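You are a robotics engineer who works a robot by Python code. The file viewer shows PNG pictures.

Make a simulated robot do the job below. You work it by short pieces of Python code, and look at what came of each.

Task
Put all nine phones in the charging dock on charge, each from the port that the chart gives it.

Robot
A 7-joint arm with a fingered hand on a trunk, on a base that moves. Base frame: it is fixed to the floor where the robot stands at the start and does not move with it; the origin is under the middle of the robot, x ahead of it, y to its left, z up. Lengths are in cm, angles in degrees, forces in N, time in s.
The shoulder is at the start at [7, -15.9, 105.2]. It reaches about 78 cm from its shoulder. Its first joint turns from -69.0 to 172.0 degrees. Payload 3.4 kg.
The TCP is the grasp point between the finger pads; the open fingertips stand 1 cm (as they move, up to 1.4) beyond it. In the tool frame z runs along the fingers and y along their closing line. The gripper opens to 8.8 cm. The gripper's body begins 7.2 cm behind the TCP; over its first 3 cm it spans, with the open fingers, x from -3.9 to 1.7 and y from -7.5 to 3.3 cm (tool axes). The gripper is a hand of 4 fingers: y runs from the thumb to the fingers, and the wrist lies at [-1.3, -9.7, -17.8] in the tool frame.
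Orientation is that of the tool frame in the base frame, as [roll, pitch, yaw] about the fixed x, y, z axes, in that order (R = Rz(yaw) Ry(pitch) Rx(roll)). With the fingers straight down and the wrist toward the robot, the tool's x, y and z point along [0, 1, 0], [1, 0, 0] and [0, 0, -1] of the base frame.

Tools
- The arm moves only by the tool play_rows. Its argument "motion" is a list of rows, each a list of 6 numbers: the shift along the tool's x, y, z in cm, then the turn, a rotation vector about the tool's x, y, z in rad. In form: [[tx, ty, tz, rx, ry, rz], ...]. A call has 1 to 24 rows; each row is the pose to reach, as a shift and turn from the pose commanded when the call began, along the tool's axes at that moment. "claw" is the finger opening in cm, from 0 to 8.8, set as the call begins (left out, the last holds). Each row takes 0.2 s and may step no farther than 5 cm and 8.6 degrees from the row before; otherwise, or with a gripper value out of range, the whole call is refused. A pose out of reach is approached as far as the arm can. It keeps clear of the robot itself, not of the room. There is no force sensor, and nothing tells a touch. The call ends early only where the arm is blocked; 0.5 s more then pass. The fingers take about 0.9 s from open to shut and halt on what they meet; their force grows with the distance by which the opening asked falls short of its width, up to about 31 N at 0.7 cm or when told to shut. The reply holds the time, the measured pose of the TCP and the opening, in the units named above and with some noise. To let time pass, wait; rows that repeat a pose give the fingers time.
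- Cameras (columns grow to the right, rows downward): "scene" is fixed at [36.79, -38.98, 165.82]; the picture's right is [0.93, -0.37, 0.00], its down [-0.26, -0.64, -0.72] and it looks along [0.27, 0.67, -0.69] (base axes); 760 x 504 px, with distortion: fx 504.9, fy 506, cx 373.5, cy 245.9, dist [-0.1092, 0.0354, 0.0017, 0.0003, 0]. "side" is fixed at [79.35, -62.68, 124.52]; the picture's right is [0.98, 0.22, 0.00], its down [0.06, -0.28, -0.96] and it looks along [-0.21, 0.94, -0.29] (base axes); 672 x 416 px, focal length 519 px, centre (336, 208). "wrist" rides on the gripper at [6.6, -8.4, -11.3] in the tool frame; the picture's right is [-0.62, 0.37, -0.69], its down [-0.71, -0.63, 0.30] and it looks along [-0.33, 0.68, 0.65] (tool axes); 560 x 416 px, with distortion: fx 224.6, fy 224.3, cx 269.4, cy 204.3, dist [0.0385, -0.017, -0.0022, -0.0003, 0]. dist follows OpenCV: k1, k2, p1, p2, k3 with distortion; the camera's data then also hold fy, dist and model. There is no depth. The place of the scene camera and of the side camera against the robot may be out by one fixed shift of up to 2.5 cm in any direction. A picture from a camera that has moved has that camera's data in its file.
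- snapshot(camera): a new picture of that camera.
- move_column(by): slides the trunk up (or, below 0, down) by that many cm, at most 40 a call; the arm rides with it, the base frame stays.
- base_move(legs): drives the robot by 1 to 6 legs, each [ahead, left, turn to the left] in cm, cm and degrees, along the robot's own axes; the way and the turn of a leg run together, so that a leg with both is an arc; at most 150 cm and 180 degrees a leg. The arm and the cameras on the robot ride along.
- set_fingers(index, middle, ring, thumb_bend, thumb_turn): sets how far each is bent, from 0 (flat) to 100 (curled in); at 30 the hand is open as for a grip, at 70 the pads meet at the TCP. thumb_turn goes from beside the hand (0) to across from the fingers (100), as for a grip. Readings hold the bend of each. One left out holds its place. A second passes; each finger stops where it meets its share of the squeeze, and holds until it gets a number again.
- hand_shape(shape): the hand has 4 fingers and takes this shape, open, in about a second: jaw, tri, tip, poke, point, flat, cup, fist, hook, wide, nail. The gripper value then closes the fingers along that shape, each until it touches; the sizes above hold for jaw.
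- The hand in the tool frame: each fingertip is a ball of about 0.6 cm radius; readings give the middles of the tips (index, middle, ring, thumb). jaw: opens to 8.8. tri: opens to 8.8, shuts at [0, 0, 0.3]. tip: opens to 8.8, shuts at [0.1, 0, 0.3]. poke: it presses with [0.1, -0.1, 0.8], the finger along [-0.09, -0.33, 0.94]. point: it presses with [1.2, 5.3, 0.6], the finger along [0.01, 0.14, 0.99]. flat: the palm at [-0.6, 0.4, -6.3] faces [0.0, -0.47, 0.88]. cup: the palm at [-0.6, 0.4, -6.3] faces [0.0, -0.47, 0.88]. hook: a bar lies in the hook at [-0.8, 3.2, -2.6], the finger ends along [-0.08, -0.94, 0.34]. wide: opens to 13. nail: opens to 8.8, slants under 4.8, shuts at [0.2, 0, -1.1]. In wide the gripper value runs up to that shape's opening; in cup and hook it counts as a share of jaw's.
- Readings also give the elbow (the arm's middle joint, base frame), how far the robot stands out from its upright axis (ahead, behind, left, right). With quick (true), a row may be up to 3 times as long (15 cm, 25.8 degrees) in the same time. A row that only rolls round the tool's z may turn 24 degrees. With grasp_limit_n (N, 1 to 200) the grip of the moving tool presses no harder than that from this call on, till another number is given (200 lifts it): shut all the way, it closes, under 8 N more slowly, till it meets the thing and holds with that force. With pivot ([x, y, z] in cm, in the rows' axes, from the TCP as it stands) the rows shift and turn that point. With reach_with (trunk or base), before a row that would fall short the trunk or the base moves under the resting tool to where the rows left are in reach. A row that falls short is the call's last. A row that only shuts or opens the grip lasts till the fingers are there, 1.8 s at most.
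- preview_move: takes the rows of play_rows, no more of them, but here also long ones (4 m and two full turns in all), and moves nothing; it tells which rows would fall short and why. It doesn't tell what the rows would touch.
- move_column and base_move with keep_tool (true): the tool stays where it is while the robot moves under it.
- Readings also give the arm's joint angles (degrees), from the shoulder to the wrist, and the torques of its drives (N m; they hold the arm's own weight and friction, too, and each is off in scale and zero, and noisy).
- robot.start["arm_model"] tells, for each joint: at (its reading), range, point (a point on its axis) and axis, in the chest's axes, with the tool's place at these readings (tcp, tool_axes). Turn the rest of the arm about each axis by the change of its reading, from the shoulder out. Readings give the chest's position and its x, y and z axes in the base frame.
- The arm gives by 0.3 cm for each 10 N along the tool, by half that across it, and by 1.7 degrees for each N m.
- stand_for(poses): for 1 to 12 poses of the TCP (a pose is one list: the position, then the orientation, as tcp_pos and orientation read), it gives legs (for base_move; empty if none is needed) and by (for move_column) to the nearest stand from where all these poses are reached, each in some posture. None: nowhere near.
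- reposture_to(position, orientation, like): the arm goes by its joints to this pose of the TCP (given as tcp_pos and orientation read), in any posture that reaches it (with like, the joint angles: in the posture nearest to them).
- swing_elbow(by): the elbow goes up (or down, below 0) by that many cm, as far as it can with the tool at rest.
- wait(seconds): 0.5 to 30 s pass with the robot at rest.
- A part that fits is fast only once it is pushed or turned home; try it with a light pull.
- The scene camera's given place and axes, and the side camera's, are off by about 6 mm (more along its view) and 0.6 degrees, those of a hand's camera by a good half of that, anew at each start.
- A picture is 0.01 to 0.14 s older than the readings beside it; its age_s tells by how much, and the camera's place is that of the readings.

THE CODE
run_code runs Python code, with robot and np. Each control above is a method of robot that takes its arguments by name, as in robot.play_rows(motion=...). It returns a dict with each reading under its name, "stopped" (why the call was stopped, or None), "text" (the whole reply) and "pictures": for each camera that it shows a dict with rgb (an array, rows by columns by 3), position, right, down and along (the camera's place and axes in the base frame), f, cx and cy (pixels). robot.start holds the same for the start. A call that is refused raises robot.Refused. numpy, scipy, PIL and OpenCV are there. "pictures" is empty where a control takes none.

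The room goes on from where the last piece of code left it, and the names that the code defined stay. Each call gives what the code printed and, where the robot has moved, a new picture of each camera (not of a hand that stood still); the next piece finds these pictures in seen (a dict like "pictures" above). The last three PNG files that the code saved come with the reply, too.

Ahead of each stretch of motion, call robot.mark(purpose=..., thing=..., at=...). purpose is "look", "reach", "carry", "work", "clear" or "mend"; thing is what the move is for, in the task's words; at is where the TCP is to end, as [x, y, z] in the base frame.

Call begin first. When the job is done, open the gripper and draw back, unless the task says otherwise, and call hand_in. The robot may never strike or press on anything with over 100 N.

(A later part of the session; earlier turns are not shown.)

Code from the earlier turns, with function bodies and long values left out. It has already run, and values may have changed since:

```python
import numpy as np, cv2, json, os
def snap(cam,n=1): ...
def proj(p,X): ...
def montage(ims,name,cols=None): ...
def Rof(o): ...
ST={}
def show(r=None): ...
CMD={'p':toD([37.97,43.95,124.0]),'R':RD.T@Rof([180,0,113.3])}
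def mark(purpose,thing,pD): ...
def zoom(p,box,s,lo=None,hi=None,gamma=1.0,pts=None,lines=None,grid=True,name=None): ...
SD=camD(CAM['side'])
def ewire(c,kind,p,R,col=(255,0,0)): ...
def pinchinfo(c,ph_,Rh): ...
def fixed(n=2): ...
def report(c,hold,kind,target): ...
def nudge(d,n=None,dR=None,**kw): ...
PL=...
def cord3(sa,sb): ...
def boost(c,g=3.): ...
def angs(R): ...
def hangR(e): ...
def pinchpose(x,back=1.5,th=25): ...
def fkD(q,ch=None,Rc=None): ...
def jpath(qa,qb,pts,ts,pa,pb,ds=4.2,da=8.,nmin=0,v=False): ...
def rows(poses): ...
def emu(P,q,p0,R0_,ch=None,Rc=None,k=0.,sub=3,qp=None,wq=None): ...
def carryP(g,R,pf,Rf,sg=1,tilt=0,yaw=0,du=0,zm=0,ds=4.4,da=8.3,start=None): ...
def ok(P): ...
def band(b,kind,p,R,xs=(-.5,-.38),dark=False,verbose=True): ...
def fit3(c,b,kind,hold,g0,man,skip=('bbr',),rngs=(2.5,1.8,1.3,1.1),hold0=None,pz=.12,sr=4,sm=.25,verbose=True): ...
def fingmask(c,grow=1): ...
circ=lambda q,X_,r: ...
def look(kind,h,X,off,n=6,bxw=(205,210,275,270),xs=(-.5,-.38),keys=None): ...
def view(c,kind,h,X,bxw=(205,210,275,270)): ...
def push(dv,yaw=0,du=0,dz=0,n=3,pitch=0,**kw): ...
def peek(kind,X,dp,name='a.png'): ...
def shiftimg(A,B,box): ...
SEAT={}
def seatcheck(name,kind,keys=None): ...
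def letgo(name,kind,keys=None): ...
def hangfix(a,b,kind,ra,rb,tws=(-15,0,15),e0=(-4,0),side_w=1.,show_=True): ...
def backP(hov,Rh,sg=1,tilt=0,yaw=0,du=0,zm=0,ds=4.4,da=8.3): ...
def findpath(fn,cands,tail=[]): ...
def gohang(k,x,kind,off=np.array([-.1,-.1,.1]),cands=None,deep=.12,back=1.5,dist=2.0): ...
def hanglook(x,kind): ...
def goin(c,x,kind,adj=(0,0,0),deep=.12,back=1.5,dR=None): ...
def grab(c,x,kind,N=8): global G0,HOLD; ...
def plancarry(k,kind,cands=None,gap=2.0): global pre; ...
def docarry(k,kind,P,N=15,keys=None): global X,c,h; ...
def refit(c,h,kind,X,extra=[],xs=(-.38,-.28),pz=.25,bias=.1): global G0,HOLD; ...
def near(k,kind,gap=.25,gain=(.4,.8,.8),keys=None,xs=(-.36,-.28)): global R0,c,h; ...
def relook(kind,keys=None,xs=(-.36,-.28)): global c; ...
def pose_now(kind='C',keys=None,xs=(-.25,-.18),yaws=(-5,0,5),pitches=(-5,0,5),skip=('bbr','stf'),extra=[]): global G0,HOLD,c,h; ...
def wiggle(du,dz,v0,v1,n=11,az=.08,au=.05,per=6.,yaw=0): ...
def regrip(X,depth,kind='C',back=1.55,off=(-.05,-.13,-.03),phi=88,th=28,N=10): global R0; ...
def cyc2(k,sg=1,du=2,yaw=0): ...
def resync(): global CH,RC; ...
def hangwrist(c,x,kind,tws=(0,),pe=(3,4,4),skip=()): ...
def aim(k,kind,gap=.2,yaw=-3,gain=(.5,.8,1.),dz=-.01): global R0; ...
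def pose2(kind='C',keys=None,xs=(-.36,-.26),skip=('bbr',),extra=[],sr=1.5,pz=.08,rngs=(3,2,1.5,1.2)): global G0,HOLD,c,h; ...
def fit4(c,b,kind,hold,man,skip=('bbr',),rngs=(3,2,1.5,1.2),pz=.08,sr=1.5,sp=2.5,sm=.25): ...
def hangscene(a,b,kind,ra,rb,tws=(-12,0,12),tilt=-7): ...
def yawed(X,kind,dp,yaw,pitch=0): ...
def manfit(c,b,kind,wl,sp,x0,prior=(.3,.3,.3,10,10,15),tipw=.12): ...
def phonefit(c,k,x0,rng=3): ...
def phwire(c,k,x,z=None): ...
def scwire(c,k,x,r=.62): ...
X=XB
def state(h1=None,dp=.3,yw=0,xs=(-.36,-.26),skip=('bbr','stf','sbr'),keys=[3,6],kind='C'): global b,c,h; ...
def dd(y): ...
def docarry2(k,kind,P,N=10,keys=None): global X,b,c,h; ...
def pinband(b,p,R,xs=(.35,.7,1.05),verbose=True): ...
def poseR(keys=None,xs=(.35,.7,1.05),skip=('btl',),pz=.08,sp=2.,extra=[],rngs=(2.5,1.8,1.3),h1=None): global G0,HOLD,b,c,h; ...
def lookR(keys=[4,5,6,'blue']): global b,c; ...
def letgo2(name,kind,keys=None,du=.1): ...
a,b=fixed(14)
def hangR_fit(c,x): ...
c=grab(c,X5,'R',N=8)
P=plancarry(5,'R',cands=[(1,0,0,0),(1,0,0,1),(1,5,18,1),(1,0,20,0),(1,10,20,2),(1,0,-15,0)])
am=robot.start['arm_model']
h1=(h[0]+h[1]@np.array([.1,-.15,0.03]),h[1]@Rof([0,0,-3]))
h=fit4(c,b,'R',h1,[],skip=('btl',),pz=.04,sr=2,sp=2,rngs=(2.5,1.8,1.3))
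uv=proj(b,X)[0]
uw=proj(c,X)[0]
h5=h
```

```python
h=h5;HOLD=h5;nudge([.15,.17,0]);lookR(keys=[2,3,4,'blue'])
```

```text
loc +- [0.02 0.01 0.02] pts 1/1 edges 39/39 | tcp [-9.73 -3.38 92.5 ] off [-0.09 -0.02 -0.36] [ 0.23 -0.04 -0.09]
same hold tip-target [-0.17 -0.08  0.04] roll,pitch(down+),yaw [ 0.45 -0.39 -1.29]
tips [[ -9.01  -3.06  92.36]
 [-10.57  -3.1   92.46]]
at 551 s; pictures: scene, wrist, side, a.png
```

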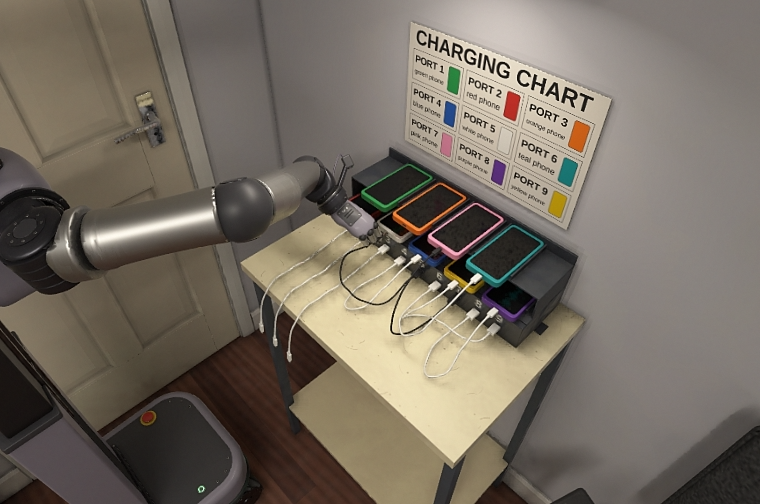

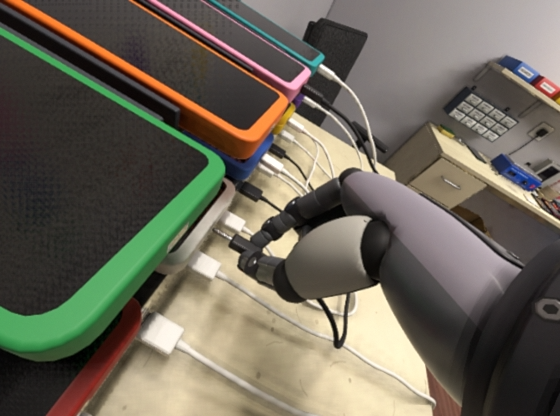

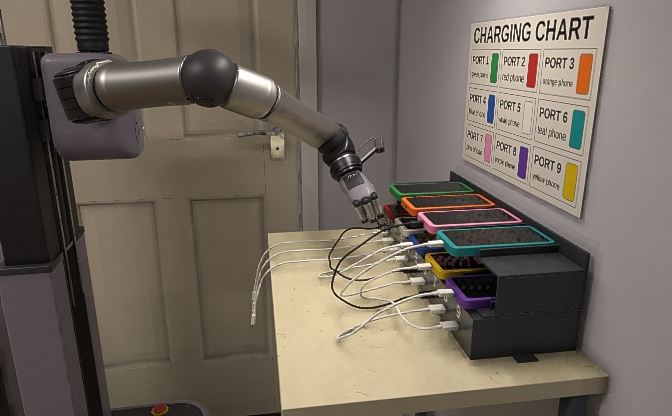

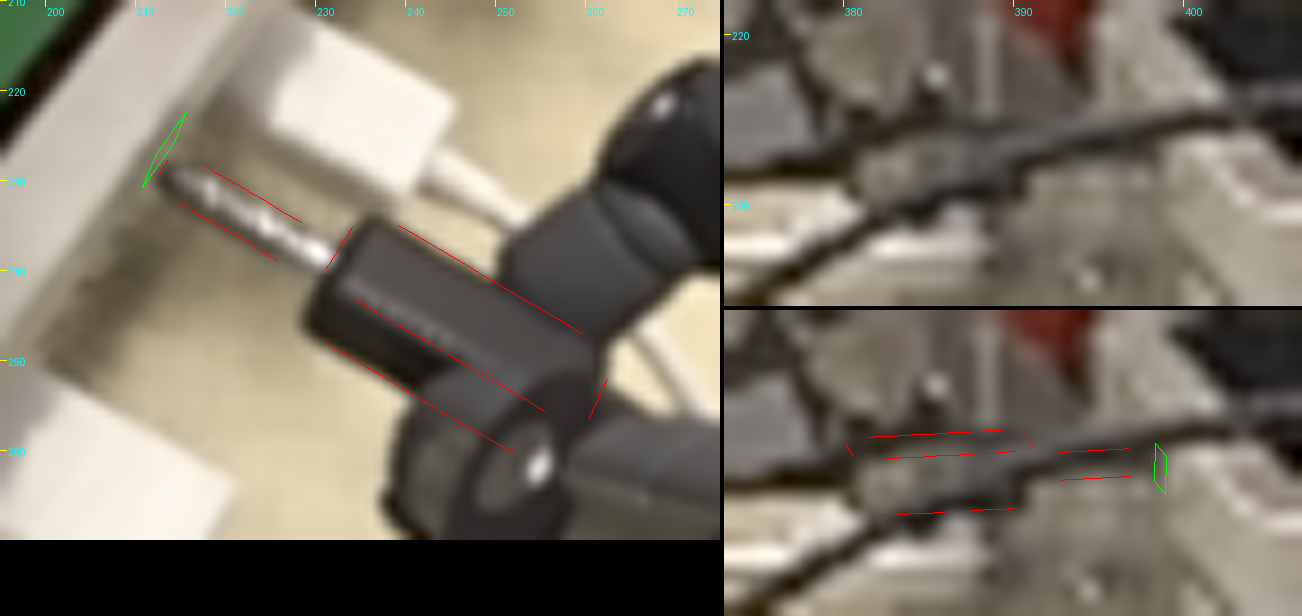

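```python
nudge([.15,-.04,-.02]);lookR(keys=[2,3,4,'blue'])
```

```text
loc +- [0.02 0.01 0.02] pts 1/1 edges 39/39 | tcp [-9.6  -3.36 92.48] off [-0.11  0.05 -0.36] [ 0.24 -0.06 -0.1 ]
same hold tip-target [-0.04 -0.06  0.02] roll,pitch(down+),yaw [ 0.44 -0.39 -1.29]
tips [[ -8.89  -3.04  92.34]
 [-10.45  -3.08  92.44]]
at 551 s; pictures: scene, wrist, side, a.png
```

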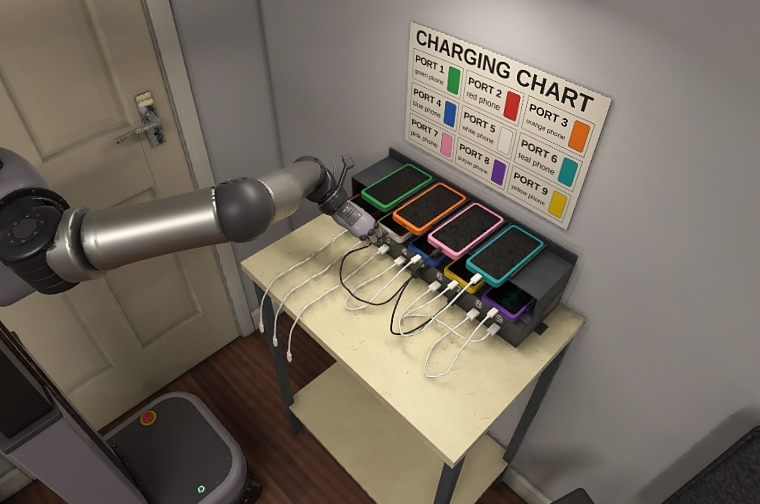

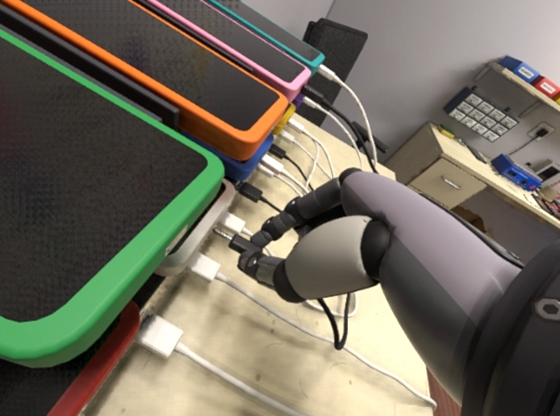

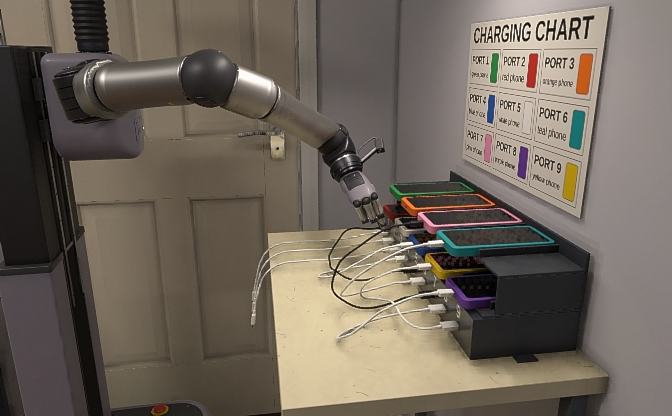

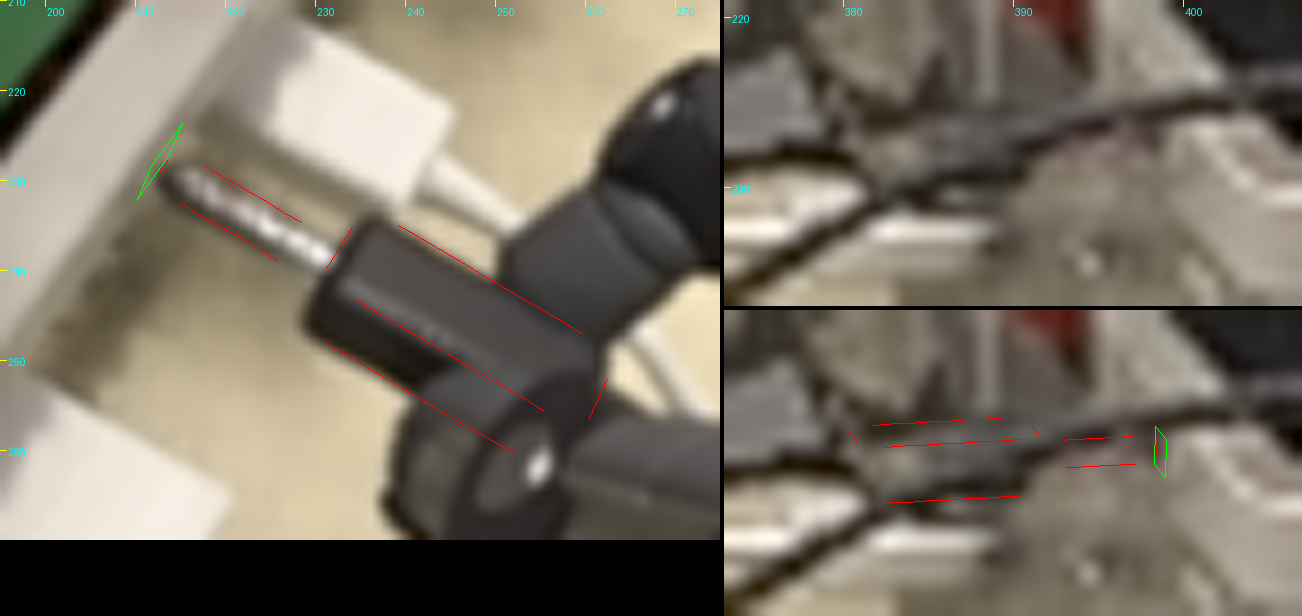

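```python
R0=dict(ST);push(.65,du=0,dz=0,n=3);lookR(keys=[2,3,4,'blue'])
```

```text
F [-0.57  1.95 -0.42] adv [0.17 0.44 0.07] open 0.76 tips [0.26, 0.69, 0.3] [0.04, -0.92, 0.16]
loc +- [0.02 0.01 0.02] pts 1/1 edges 36/36 | tcp [-9.43 -2.87 92.57] off [ 0.05 -0.12 -0.26] [ 0.27 -0.02 -0.17]
same hold tip-target [0.13 0.43 0.11] roll,pitch(down+),yaw [ 0.47 -0.42 -1.38]
tips [[ -8.71  -2.55  92.43]
 [-10.34  -2.73  92.4 ]]
at 552 s; pictures: scene, wrist, side, a.png
```

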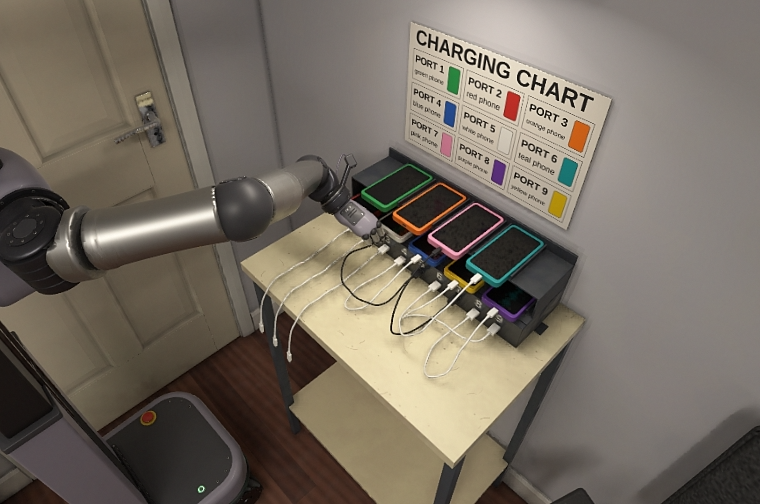

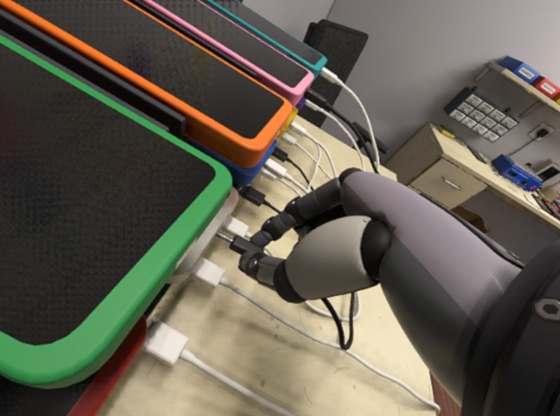

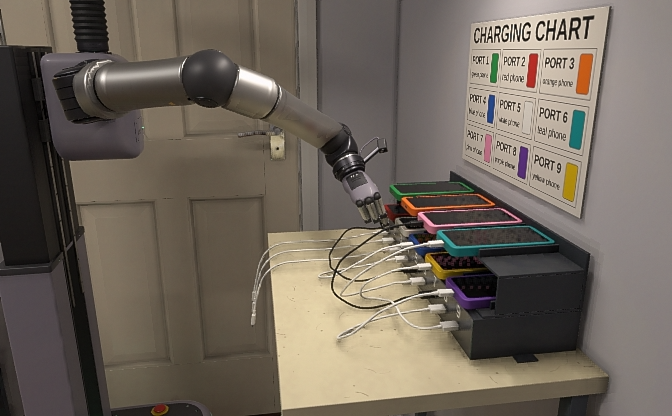

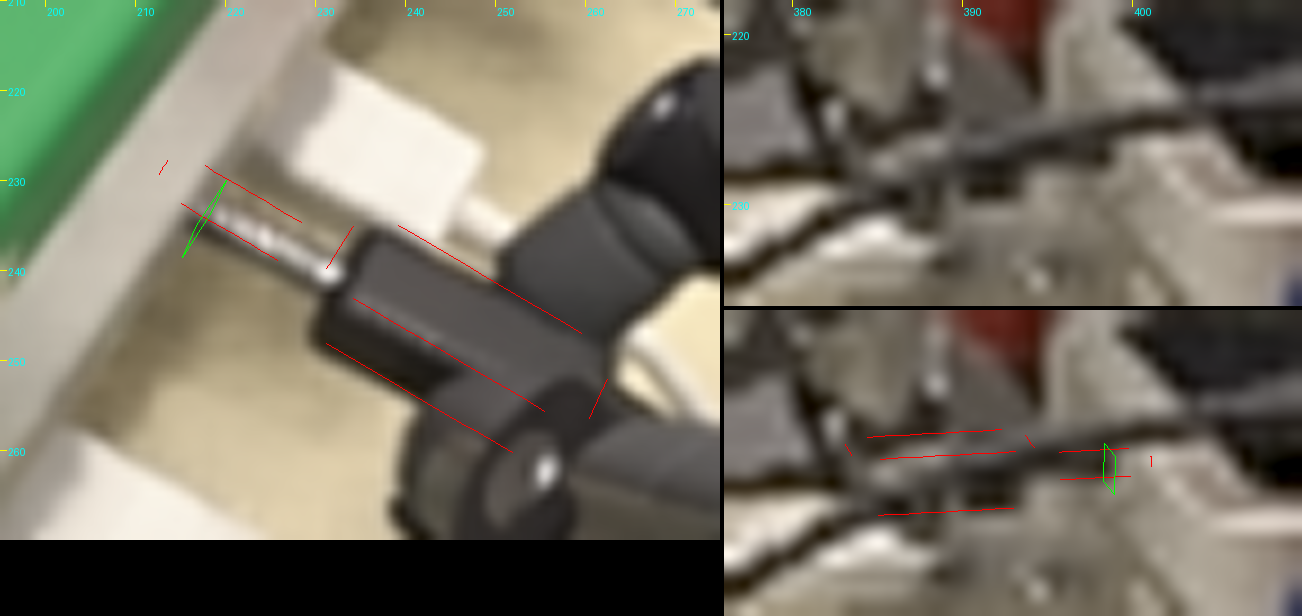

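```python
push(.7,du=-.26,dz=-.14,yaw=-2.5,n=4,claw=0,grasp_limit_n=12);lookR(keys=[2,3,4,'blue'])
```

```text
F [-1.17  2.69  0.37] adv [-0.13  0.85  0.05] open 0.72 tips [0.13, 0.74, 0.26] [0.03, -0.77, 0.14]
loc +- [0.01 0.01 0.02] pts 1/1 edges 36/36 | tcp [-9.68 -2.32 92.49] off [ 0.07 -0.26 -0.21] [-0.03 -0.11  0.23]
same hold tip-target [0.   0.98 0.01] roll,pitch(down+),yaw [ 0.36 -0.15 -3.48]
tips [[ -8.92  -2.16  92.33]
 [-10.44  -2.17  92.33]]
at 554 s; pictures: scene, wrist, side, a.png
```

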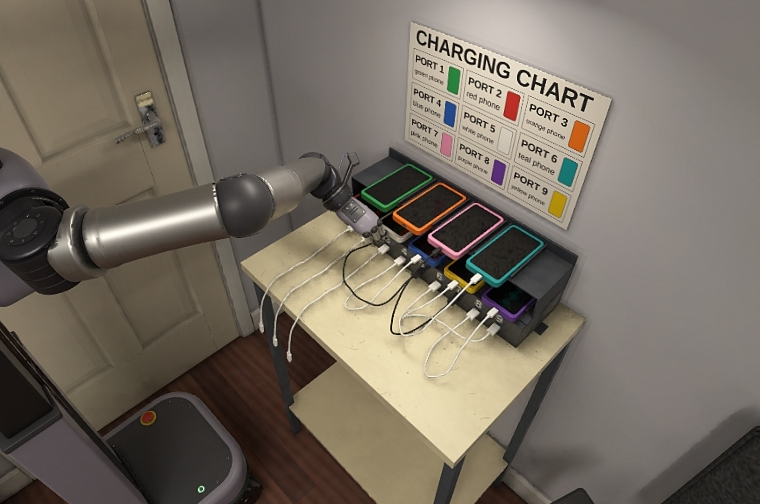

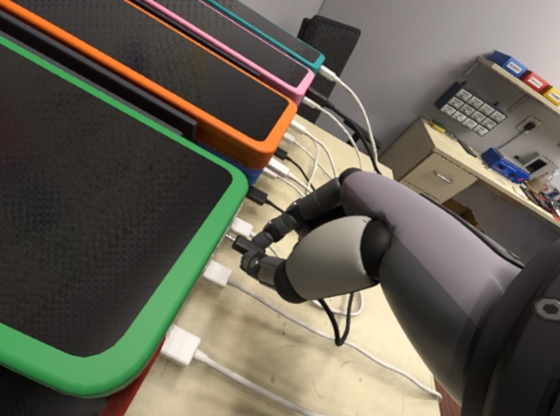

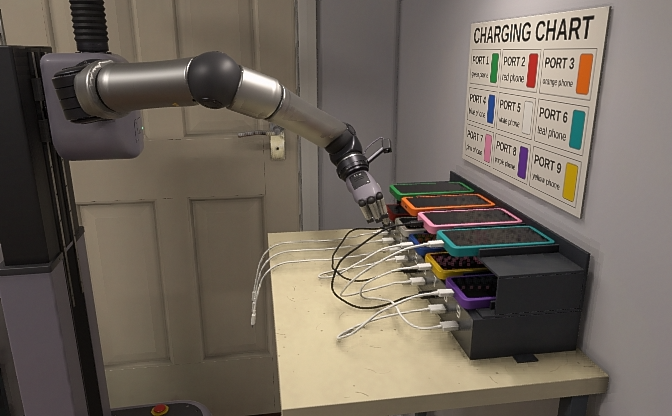

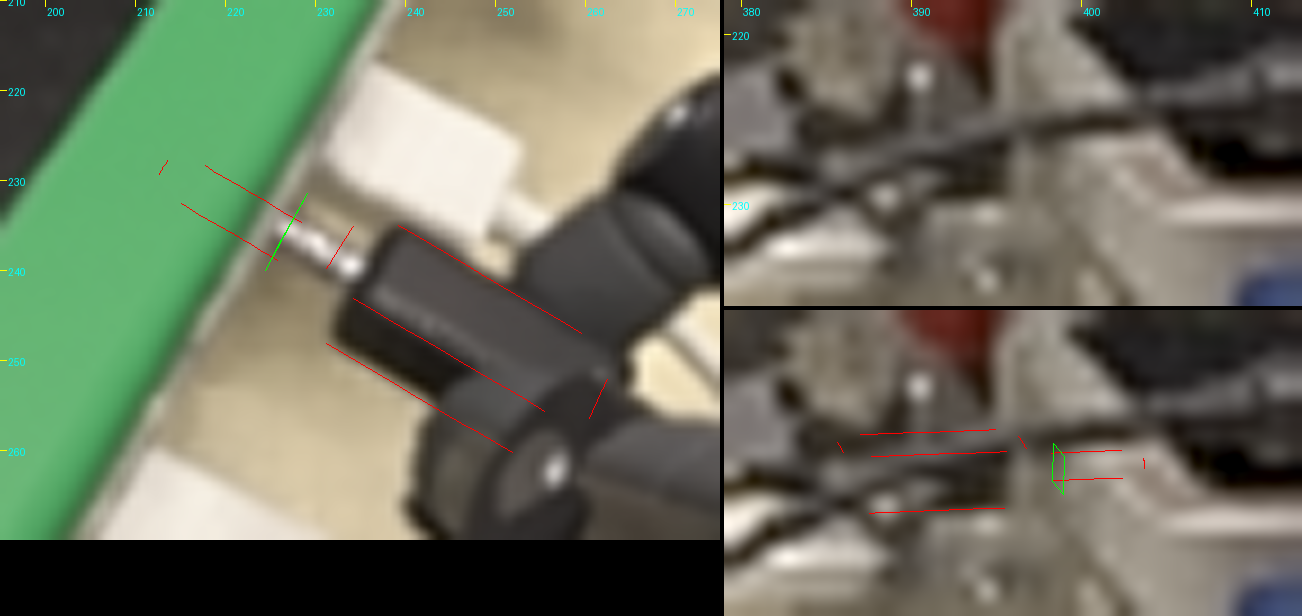

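```python
push(1.15,du=-.27,dz=-.22,yaw=-3,n=5,claw=0,grasp_limit_n=16);lookR(keys=[2,3,4,'blue'])
```

```text
F [-3.07 13.46 -2.58] adv [-0.21  1.85 -0.15] open 0.64 tips [0.17, 0.9, 0.29] [-0.25, -0.62, 0.07]
loc +- [0.01 0.01 0.02] pts 1/1 edges 34/34 | tcp [-9.76 -1.6  92.4 ] off [ 0.27 -0.69 -0.08] [-0.25 -0.47 -0.47]
same hold tip-target [ 0.14  1.69 -0.09] roll,pitch(down+),yaw [-0.03 -0.01 -7.19]
tips [[ -8.82  -1.47  92.25]
 [-10.4   -1.7   92.2 ]]
at 555 s; pictures: scene, wrist, side, a.png
```

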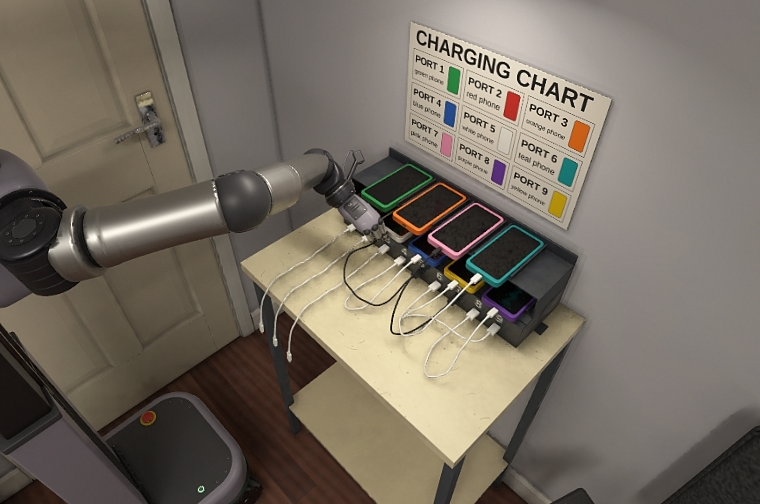

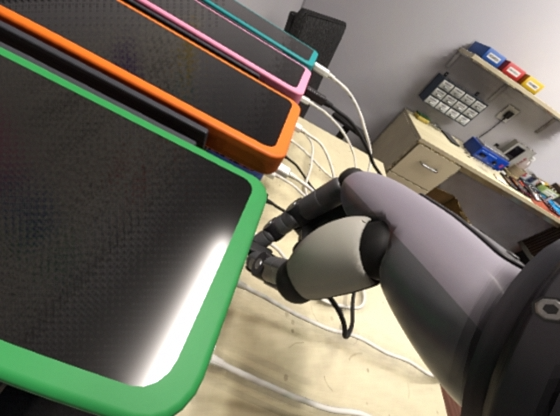

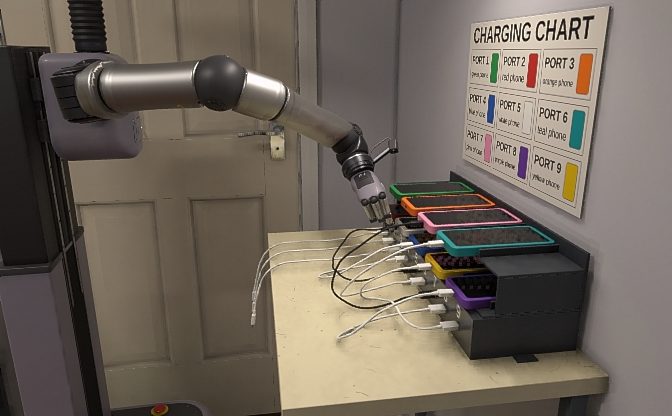

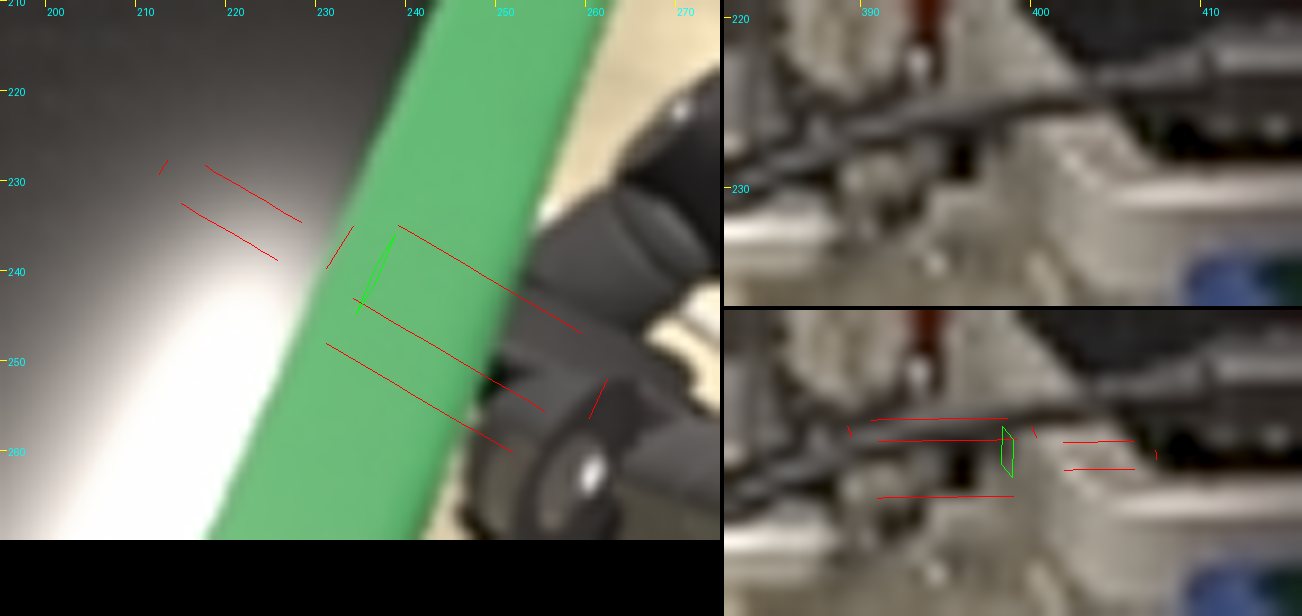

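```python
uv=proj(b,X)[0];bx=(uv[0]-18,uv[1]-9,uv[0]+8,uv[1]+8)
T_=[zoom(c,(240,228,290,268),12,gamma=.6),zoom(b,bx,23,gamma=.7)]
for yw,pt in((0,0),(7,0)):
    Hw=yawed(X,'R',1.0,yw,pt);T_+=[zoom(c,(240,228,290,268),12,gamma=.6,lines=ewire(c,'R',*Hw),grid=False),zoom(b,bx,23,gamma=.7,lines=ewire(b,'R',*Hw),grid=False)]
montage(T_,'a.png',2)
```

```text
at 555 s; pictures: a.png
```

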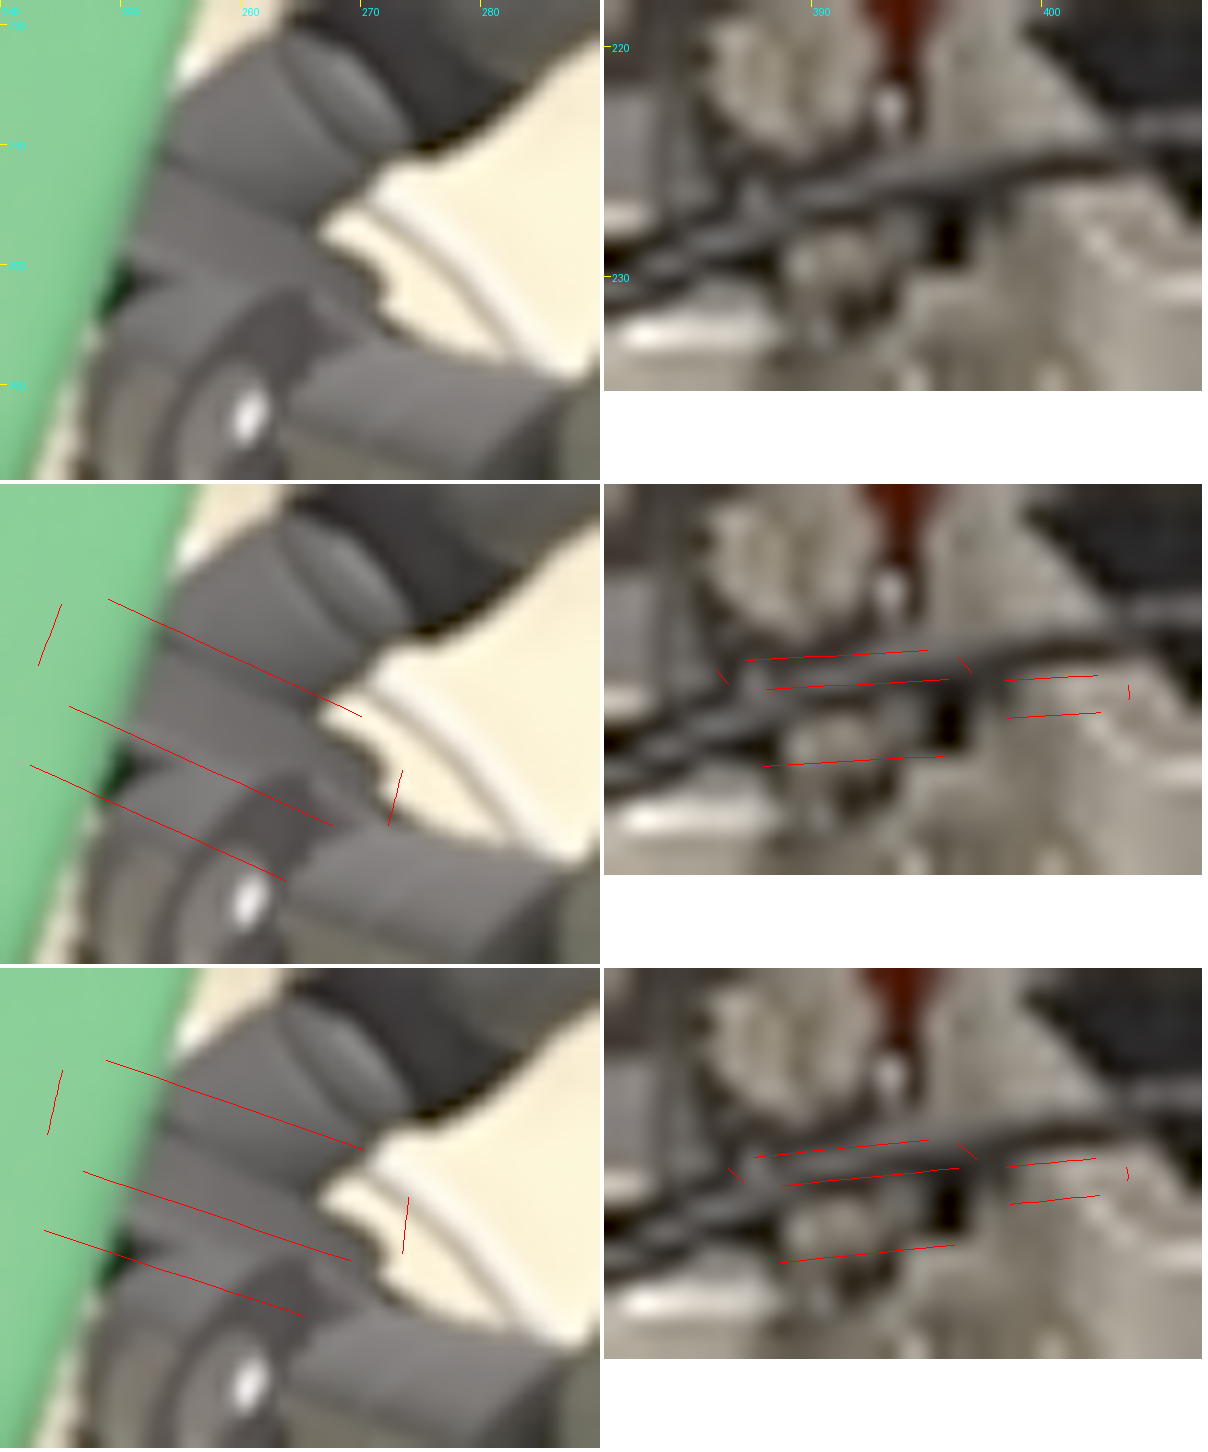

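```python
push(.35,du=.05,dz=.08,yaw=-1.5,n=3,claw=0,grasp_limit_n=20);lookR(keys=[2,3,4,'blue'])
```

```text
F [-2.89 11.18 -0.19] adv [-0.3   2.11  0.01] open 0.57 tips [0.17, 0.9, 0.29] [-0.11, -0.59, 0.12]
loc +- [0.01 0.02 0.02] pts 1/1 edges 33/33 | tcp [-9.81 -1.23 92.43] off [ 0.18 -0.66 -0.13] [-0.23 -0.37  0.11]
same hold tip-target [ 0.14  2.06 -0.06] roll,pitch(down+),yaw [ 0.07 -0.01 -8.1 ]
tips [[ -8.87  -1.1   92.27]
 [-10.4   -1.18  92.24]]
at 556 s; pictures: scene, wrist, side, a.png
```

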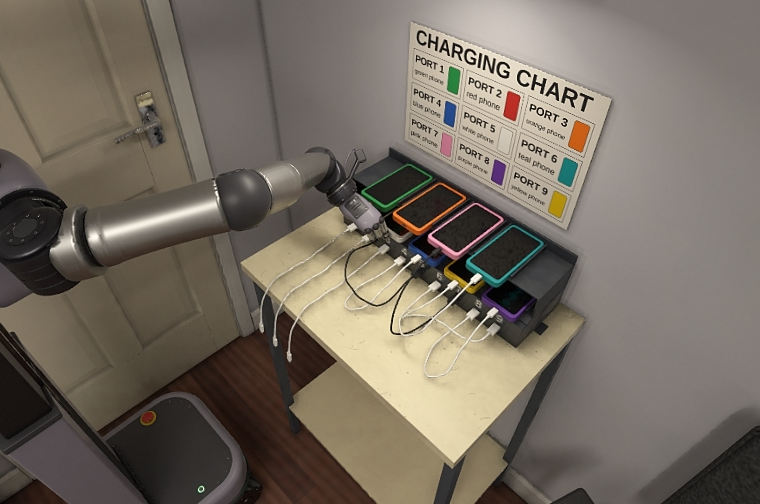

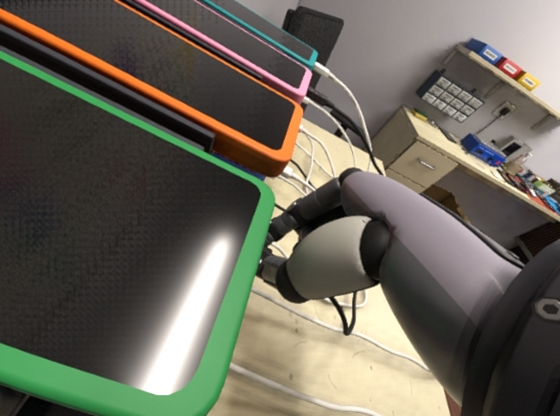

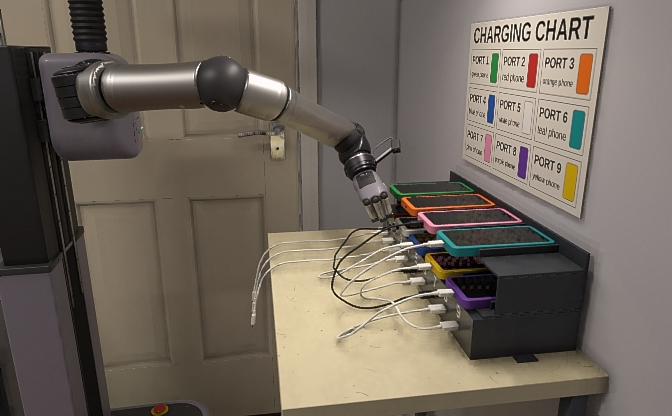

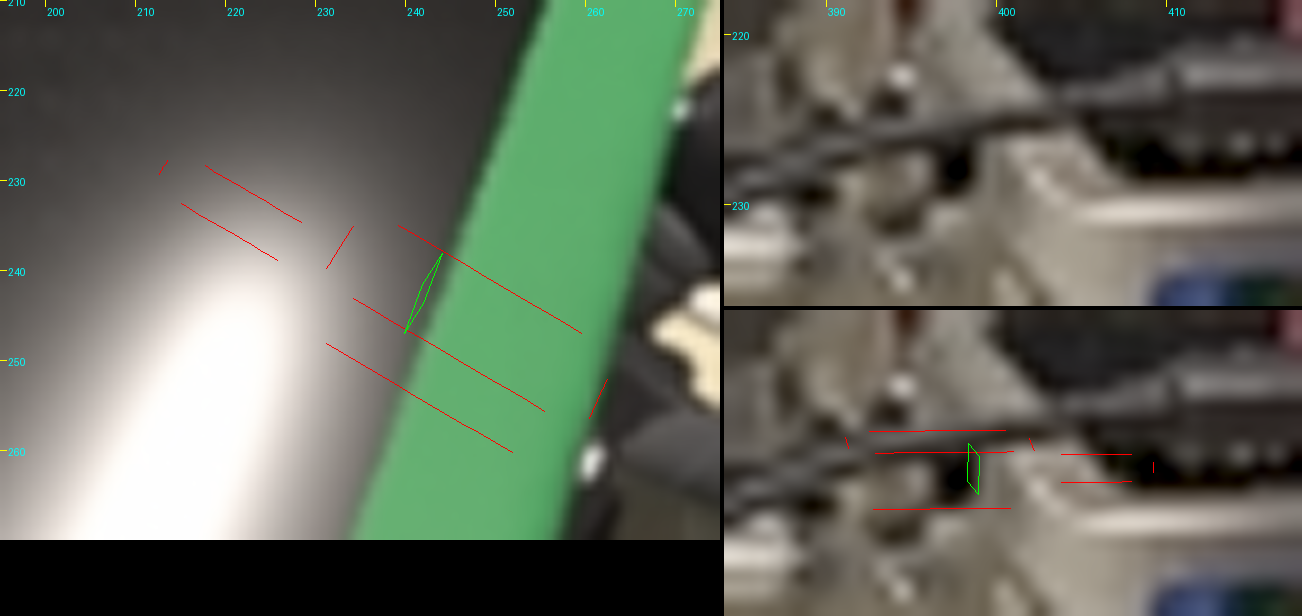

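```python
push(.25,du=.05,n=2);b1=dict(SD);s=snap('side',10);b1['avg']=s['avg'];b1['rgb']=s['rgb']
mark('work','light pull on the plug in the white phone',CMD['p']+[.3,-1.35,.2])
push(-1.35,du=.3,dz=.12,yaw=4.5,n=4,claw=0,grasp_limit_n=11);lookR(keys=[2,3,4,'blue'])
montage([zoom(q,bx,23,gamma=.7) for q in(b1,b)],'b.png')
```

```text
F [-2.47 14.67 -0.74] adv [-0.2   2.23 -0.01] open 0.6 tips [0.17, 0.9, 0.29] [-0.11, -0.59, 0.12]
F [ 0.58 -2.04  0.28] adv [-0.08  1.61 -0.02] open 0.6 tips [0.1, 0.67, 0.29] [0.31, -0.96, 0.22]
loc +- [0.01 0.02 0.02] pts 1/1 edges 33/33 | tcp [-9.65 -1.63 92.42] off [-0.03  0.03 -0.26] [ 0.19 -0.2   0.03]
same hold tip-target [ 0.04  1.68 -0.04] roll,pitch(down+),yaw [ 0.3  -0.39 -3.68]
tips [[ -8.96  -1.48  92.22]
 [-10.57  -1.17  92.3 ]]
at 559 s; pictures: scene, wrist, side, a.png, b.png
```

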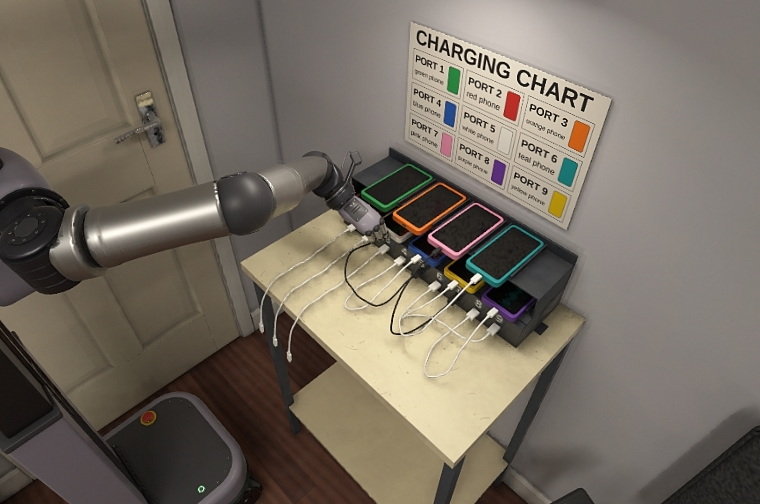

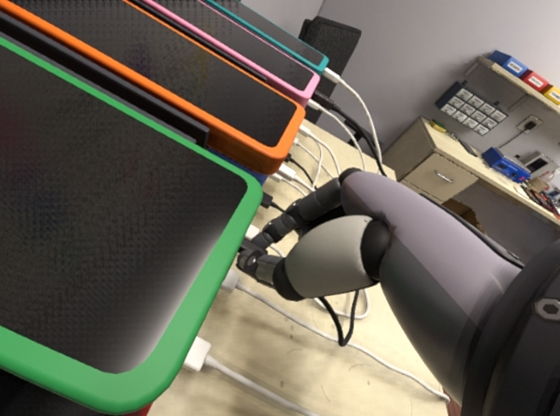

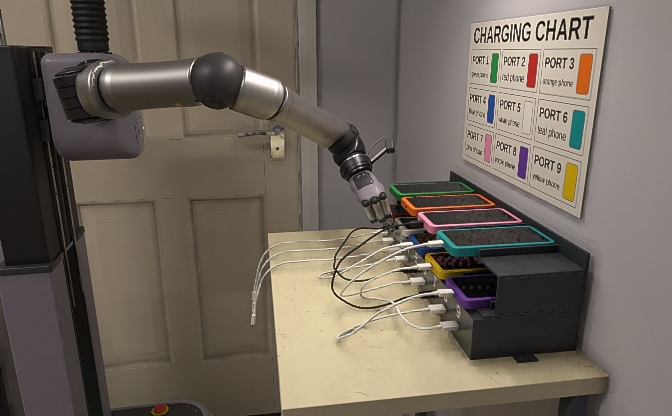

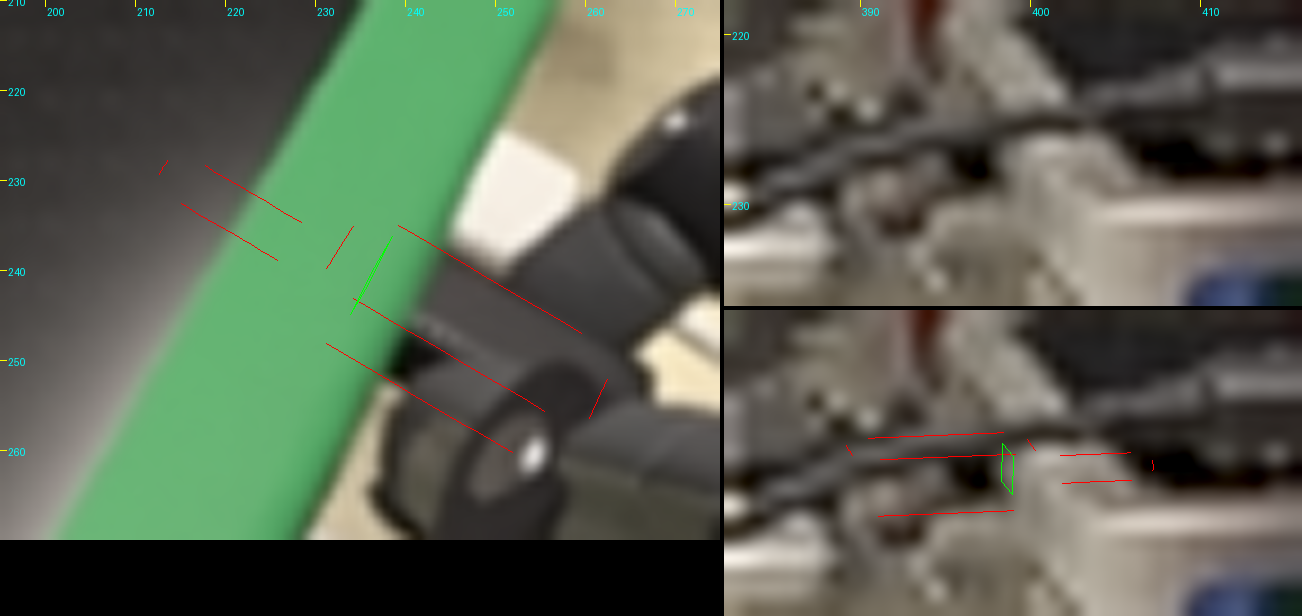

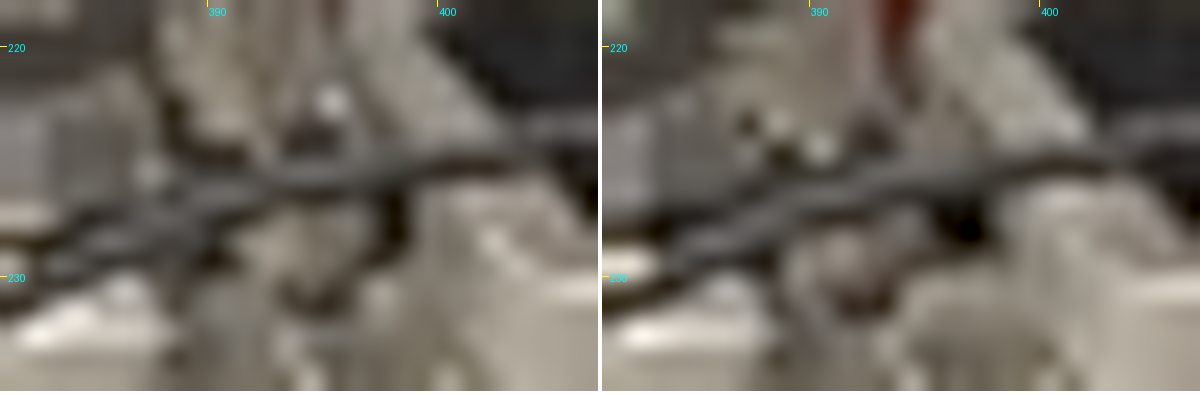

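```python
mark('work','round plug into the white phone',CMD['p']+[-.15,.75,-.05])
push(.75,du=-.15,dz=-.05,yaw=-1,n=3)
c=letgo2('white','R',keys=[2,3,4,'blue'])
try: phonefit(c,'white',[0,0,0])
except Exception as e: print(e)
```

```text
F [-0.88  5.19 -1.08] adv [-0.03  2.09  0.11] open 0.6 tips [0.1, 0.67, 0.29] [0.02, -0.87, 0.2]
t 561.9 tcpD [-9.59 -4.74 95.04] ori [177.4, -24.2, 16.4] open 1.89 stopped None 
 q [103.8, 42.7, 55.8, 88.2, 60.0, 86.8, -23.8] tau [14.3, -0.77, 4.45, -1.6, -0.35, 0.33, -0.16] 
 tips [[0.02, 1.59, 0.39], [-0.6, -0.27, -3.95], [-2.02, -0.65, -4.81], [-0.02, -1.61, 0.27]] bend [60.0, 93.0, 95.0, 62.0, 100.0] elbow [ -5.23 -33.68 121.77] chest [-0.85, 33.78, 118.1]
loc +- [0.02 0.03 0.03] pts 2/2 edges 47/48 | tcp [-9.62 -4.91 94.91] off [ 0.06 -0.2  -0.32] [-0.1  -0.13 -0.03]
with plugs 29 shift [ 0.   -0.01 -0.  ] +- [0.01 0.01 0.01] off [ 0.06 -0.19 -0.33]
depth,du,dz,roll,pitch,yaw [ 1.29 -0.01  0.    4.62  2.86 -2.01] +- [0.05 0.03 0.03 1.82 5.05 2.96] rms 0.20 10
white shift u,v,yaw [-0.02  0.04 -0.26] +- [0.03 0.01 0.26] 8 [[-2.5, 0.7], [-1.8, 0.7], [-0.9, 0.7], [0.0, 0.7], [0.9, 0.7], [1.8, 0.7], [2.5, 0.7], [3.4, 1.6]]
at 562 s; pictures: scene, wrist, side, b.png, a.png
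```

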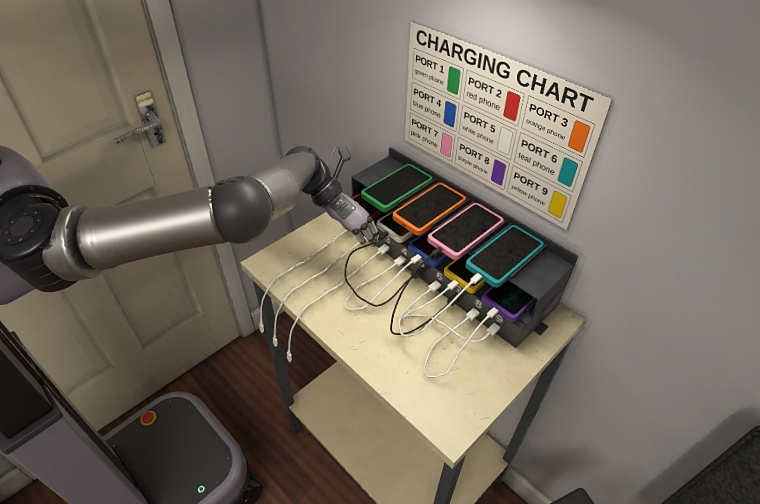

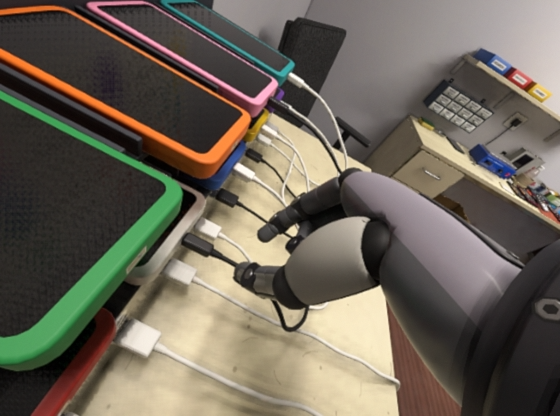

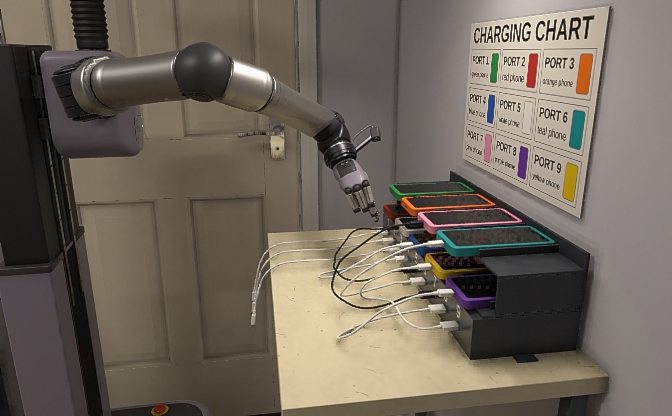

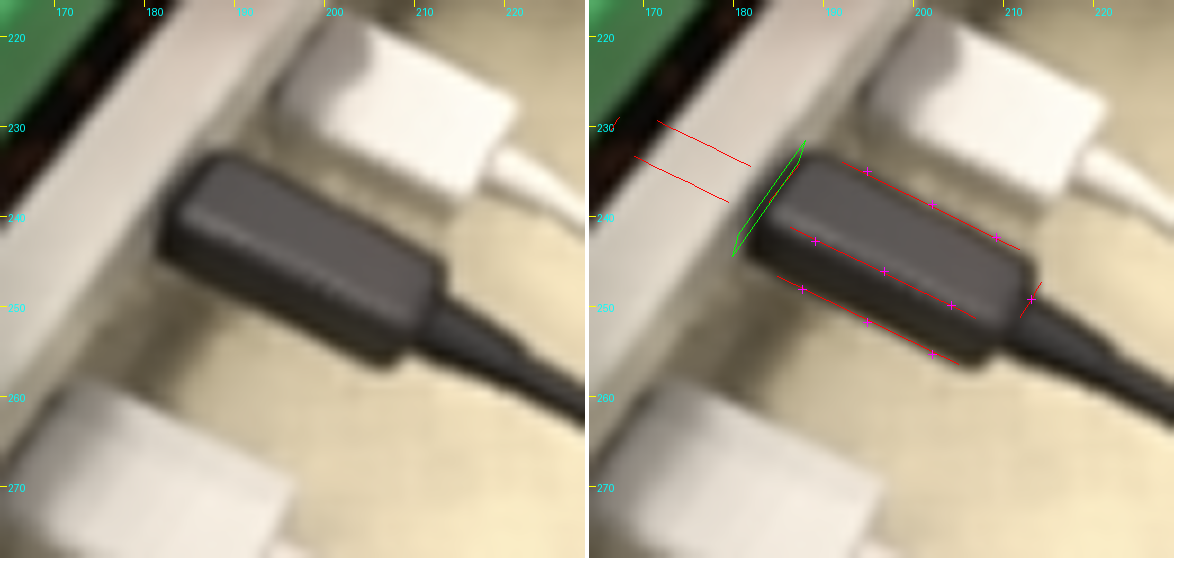

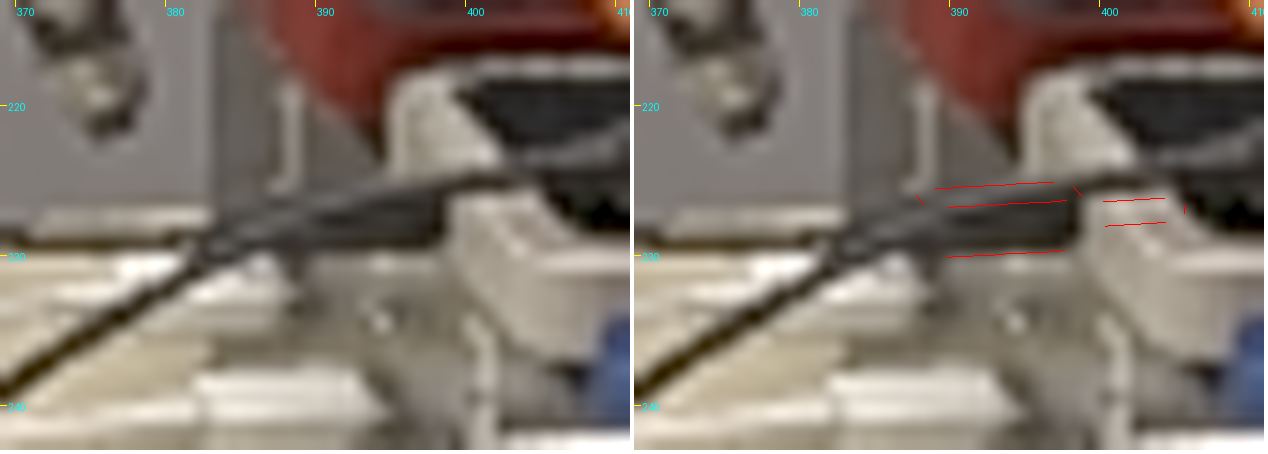

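```python
PL['white']=SEAT['white']
a,b=fixed(14)
montage([zoom(a,(252,316,300,368),13,gamma=.8),zoom(b,(240,284,268,332),14,gamma=.8)],'b.png')
```

```text
at 562 s; pictures: b.png
```

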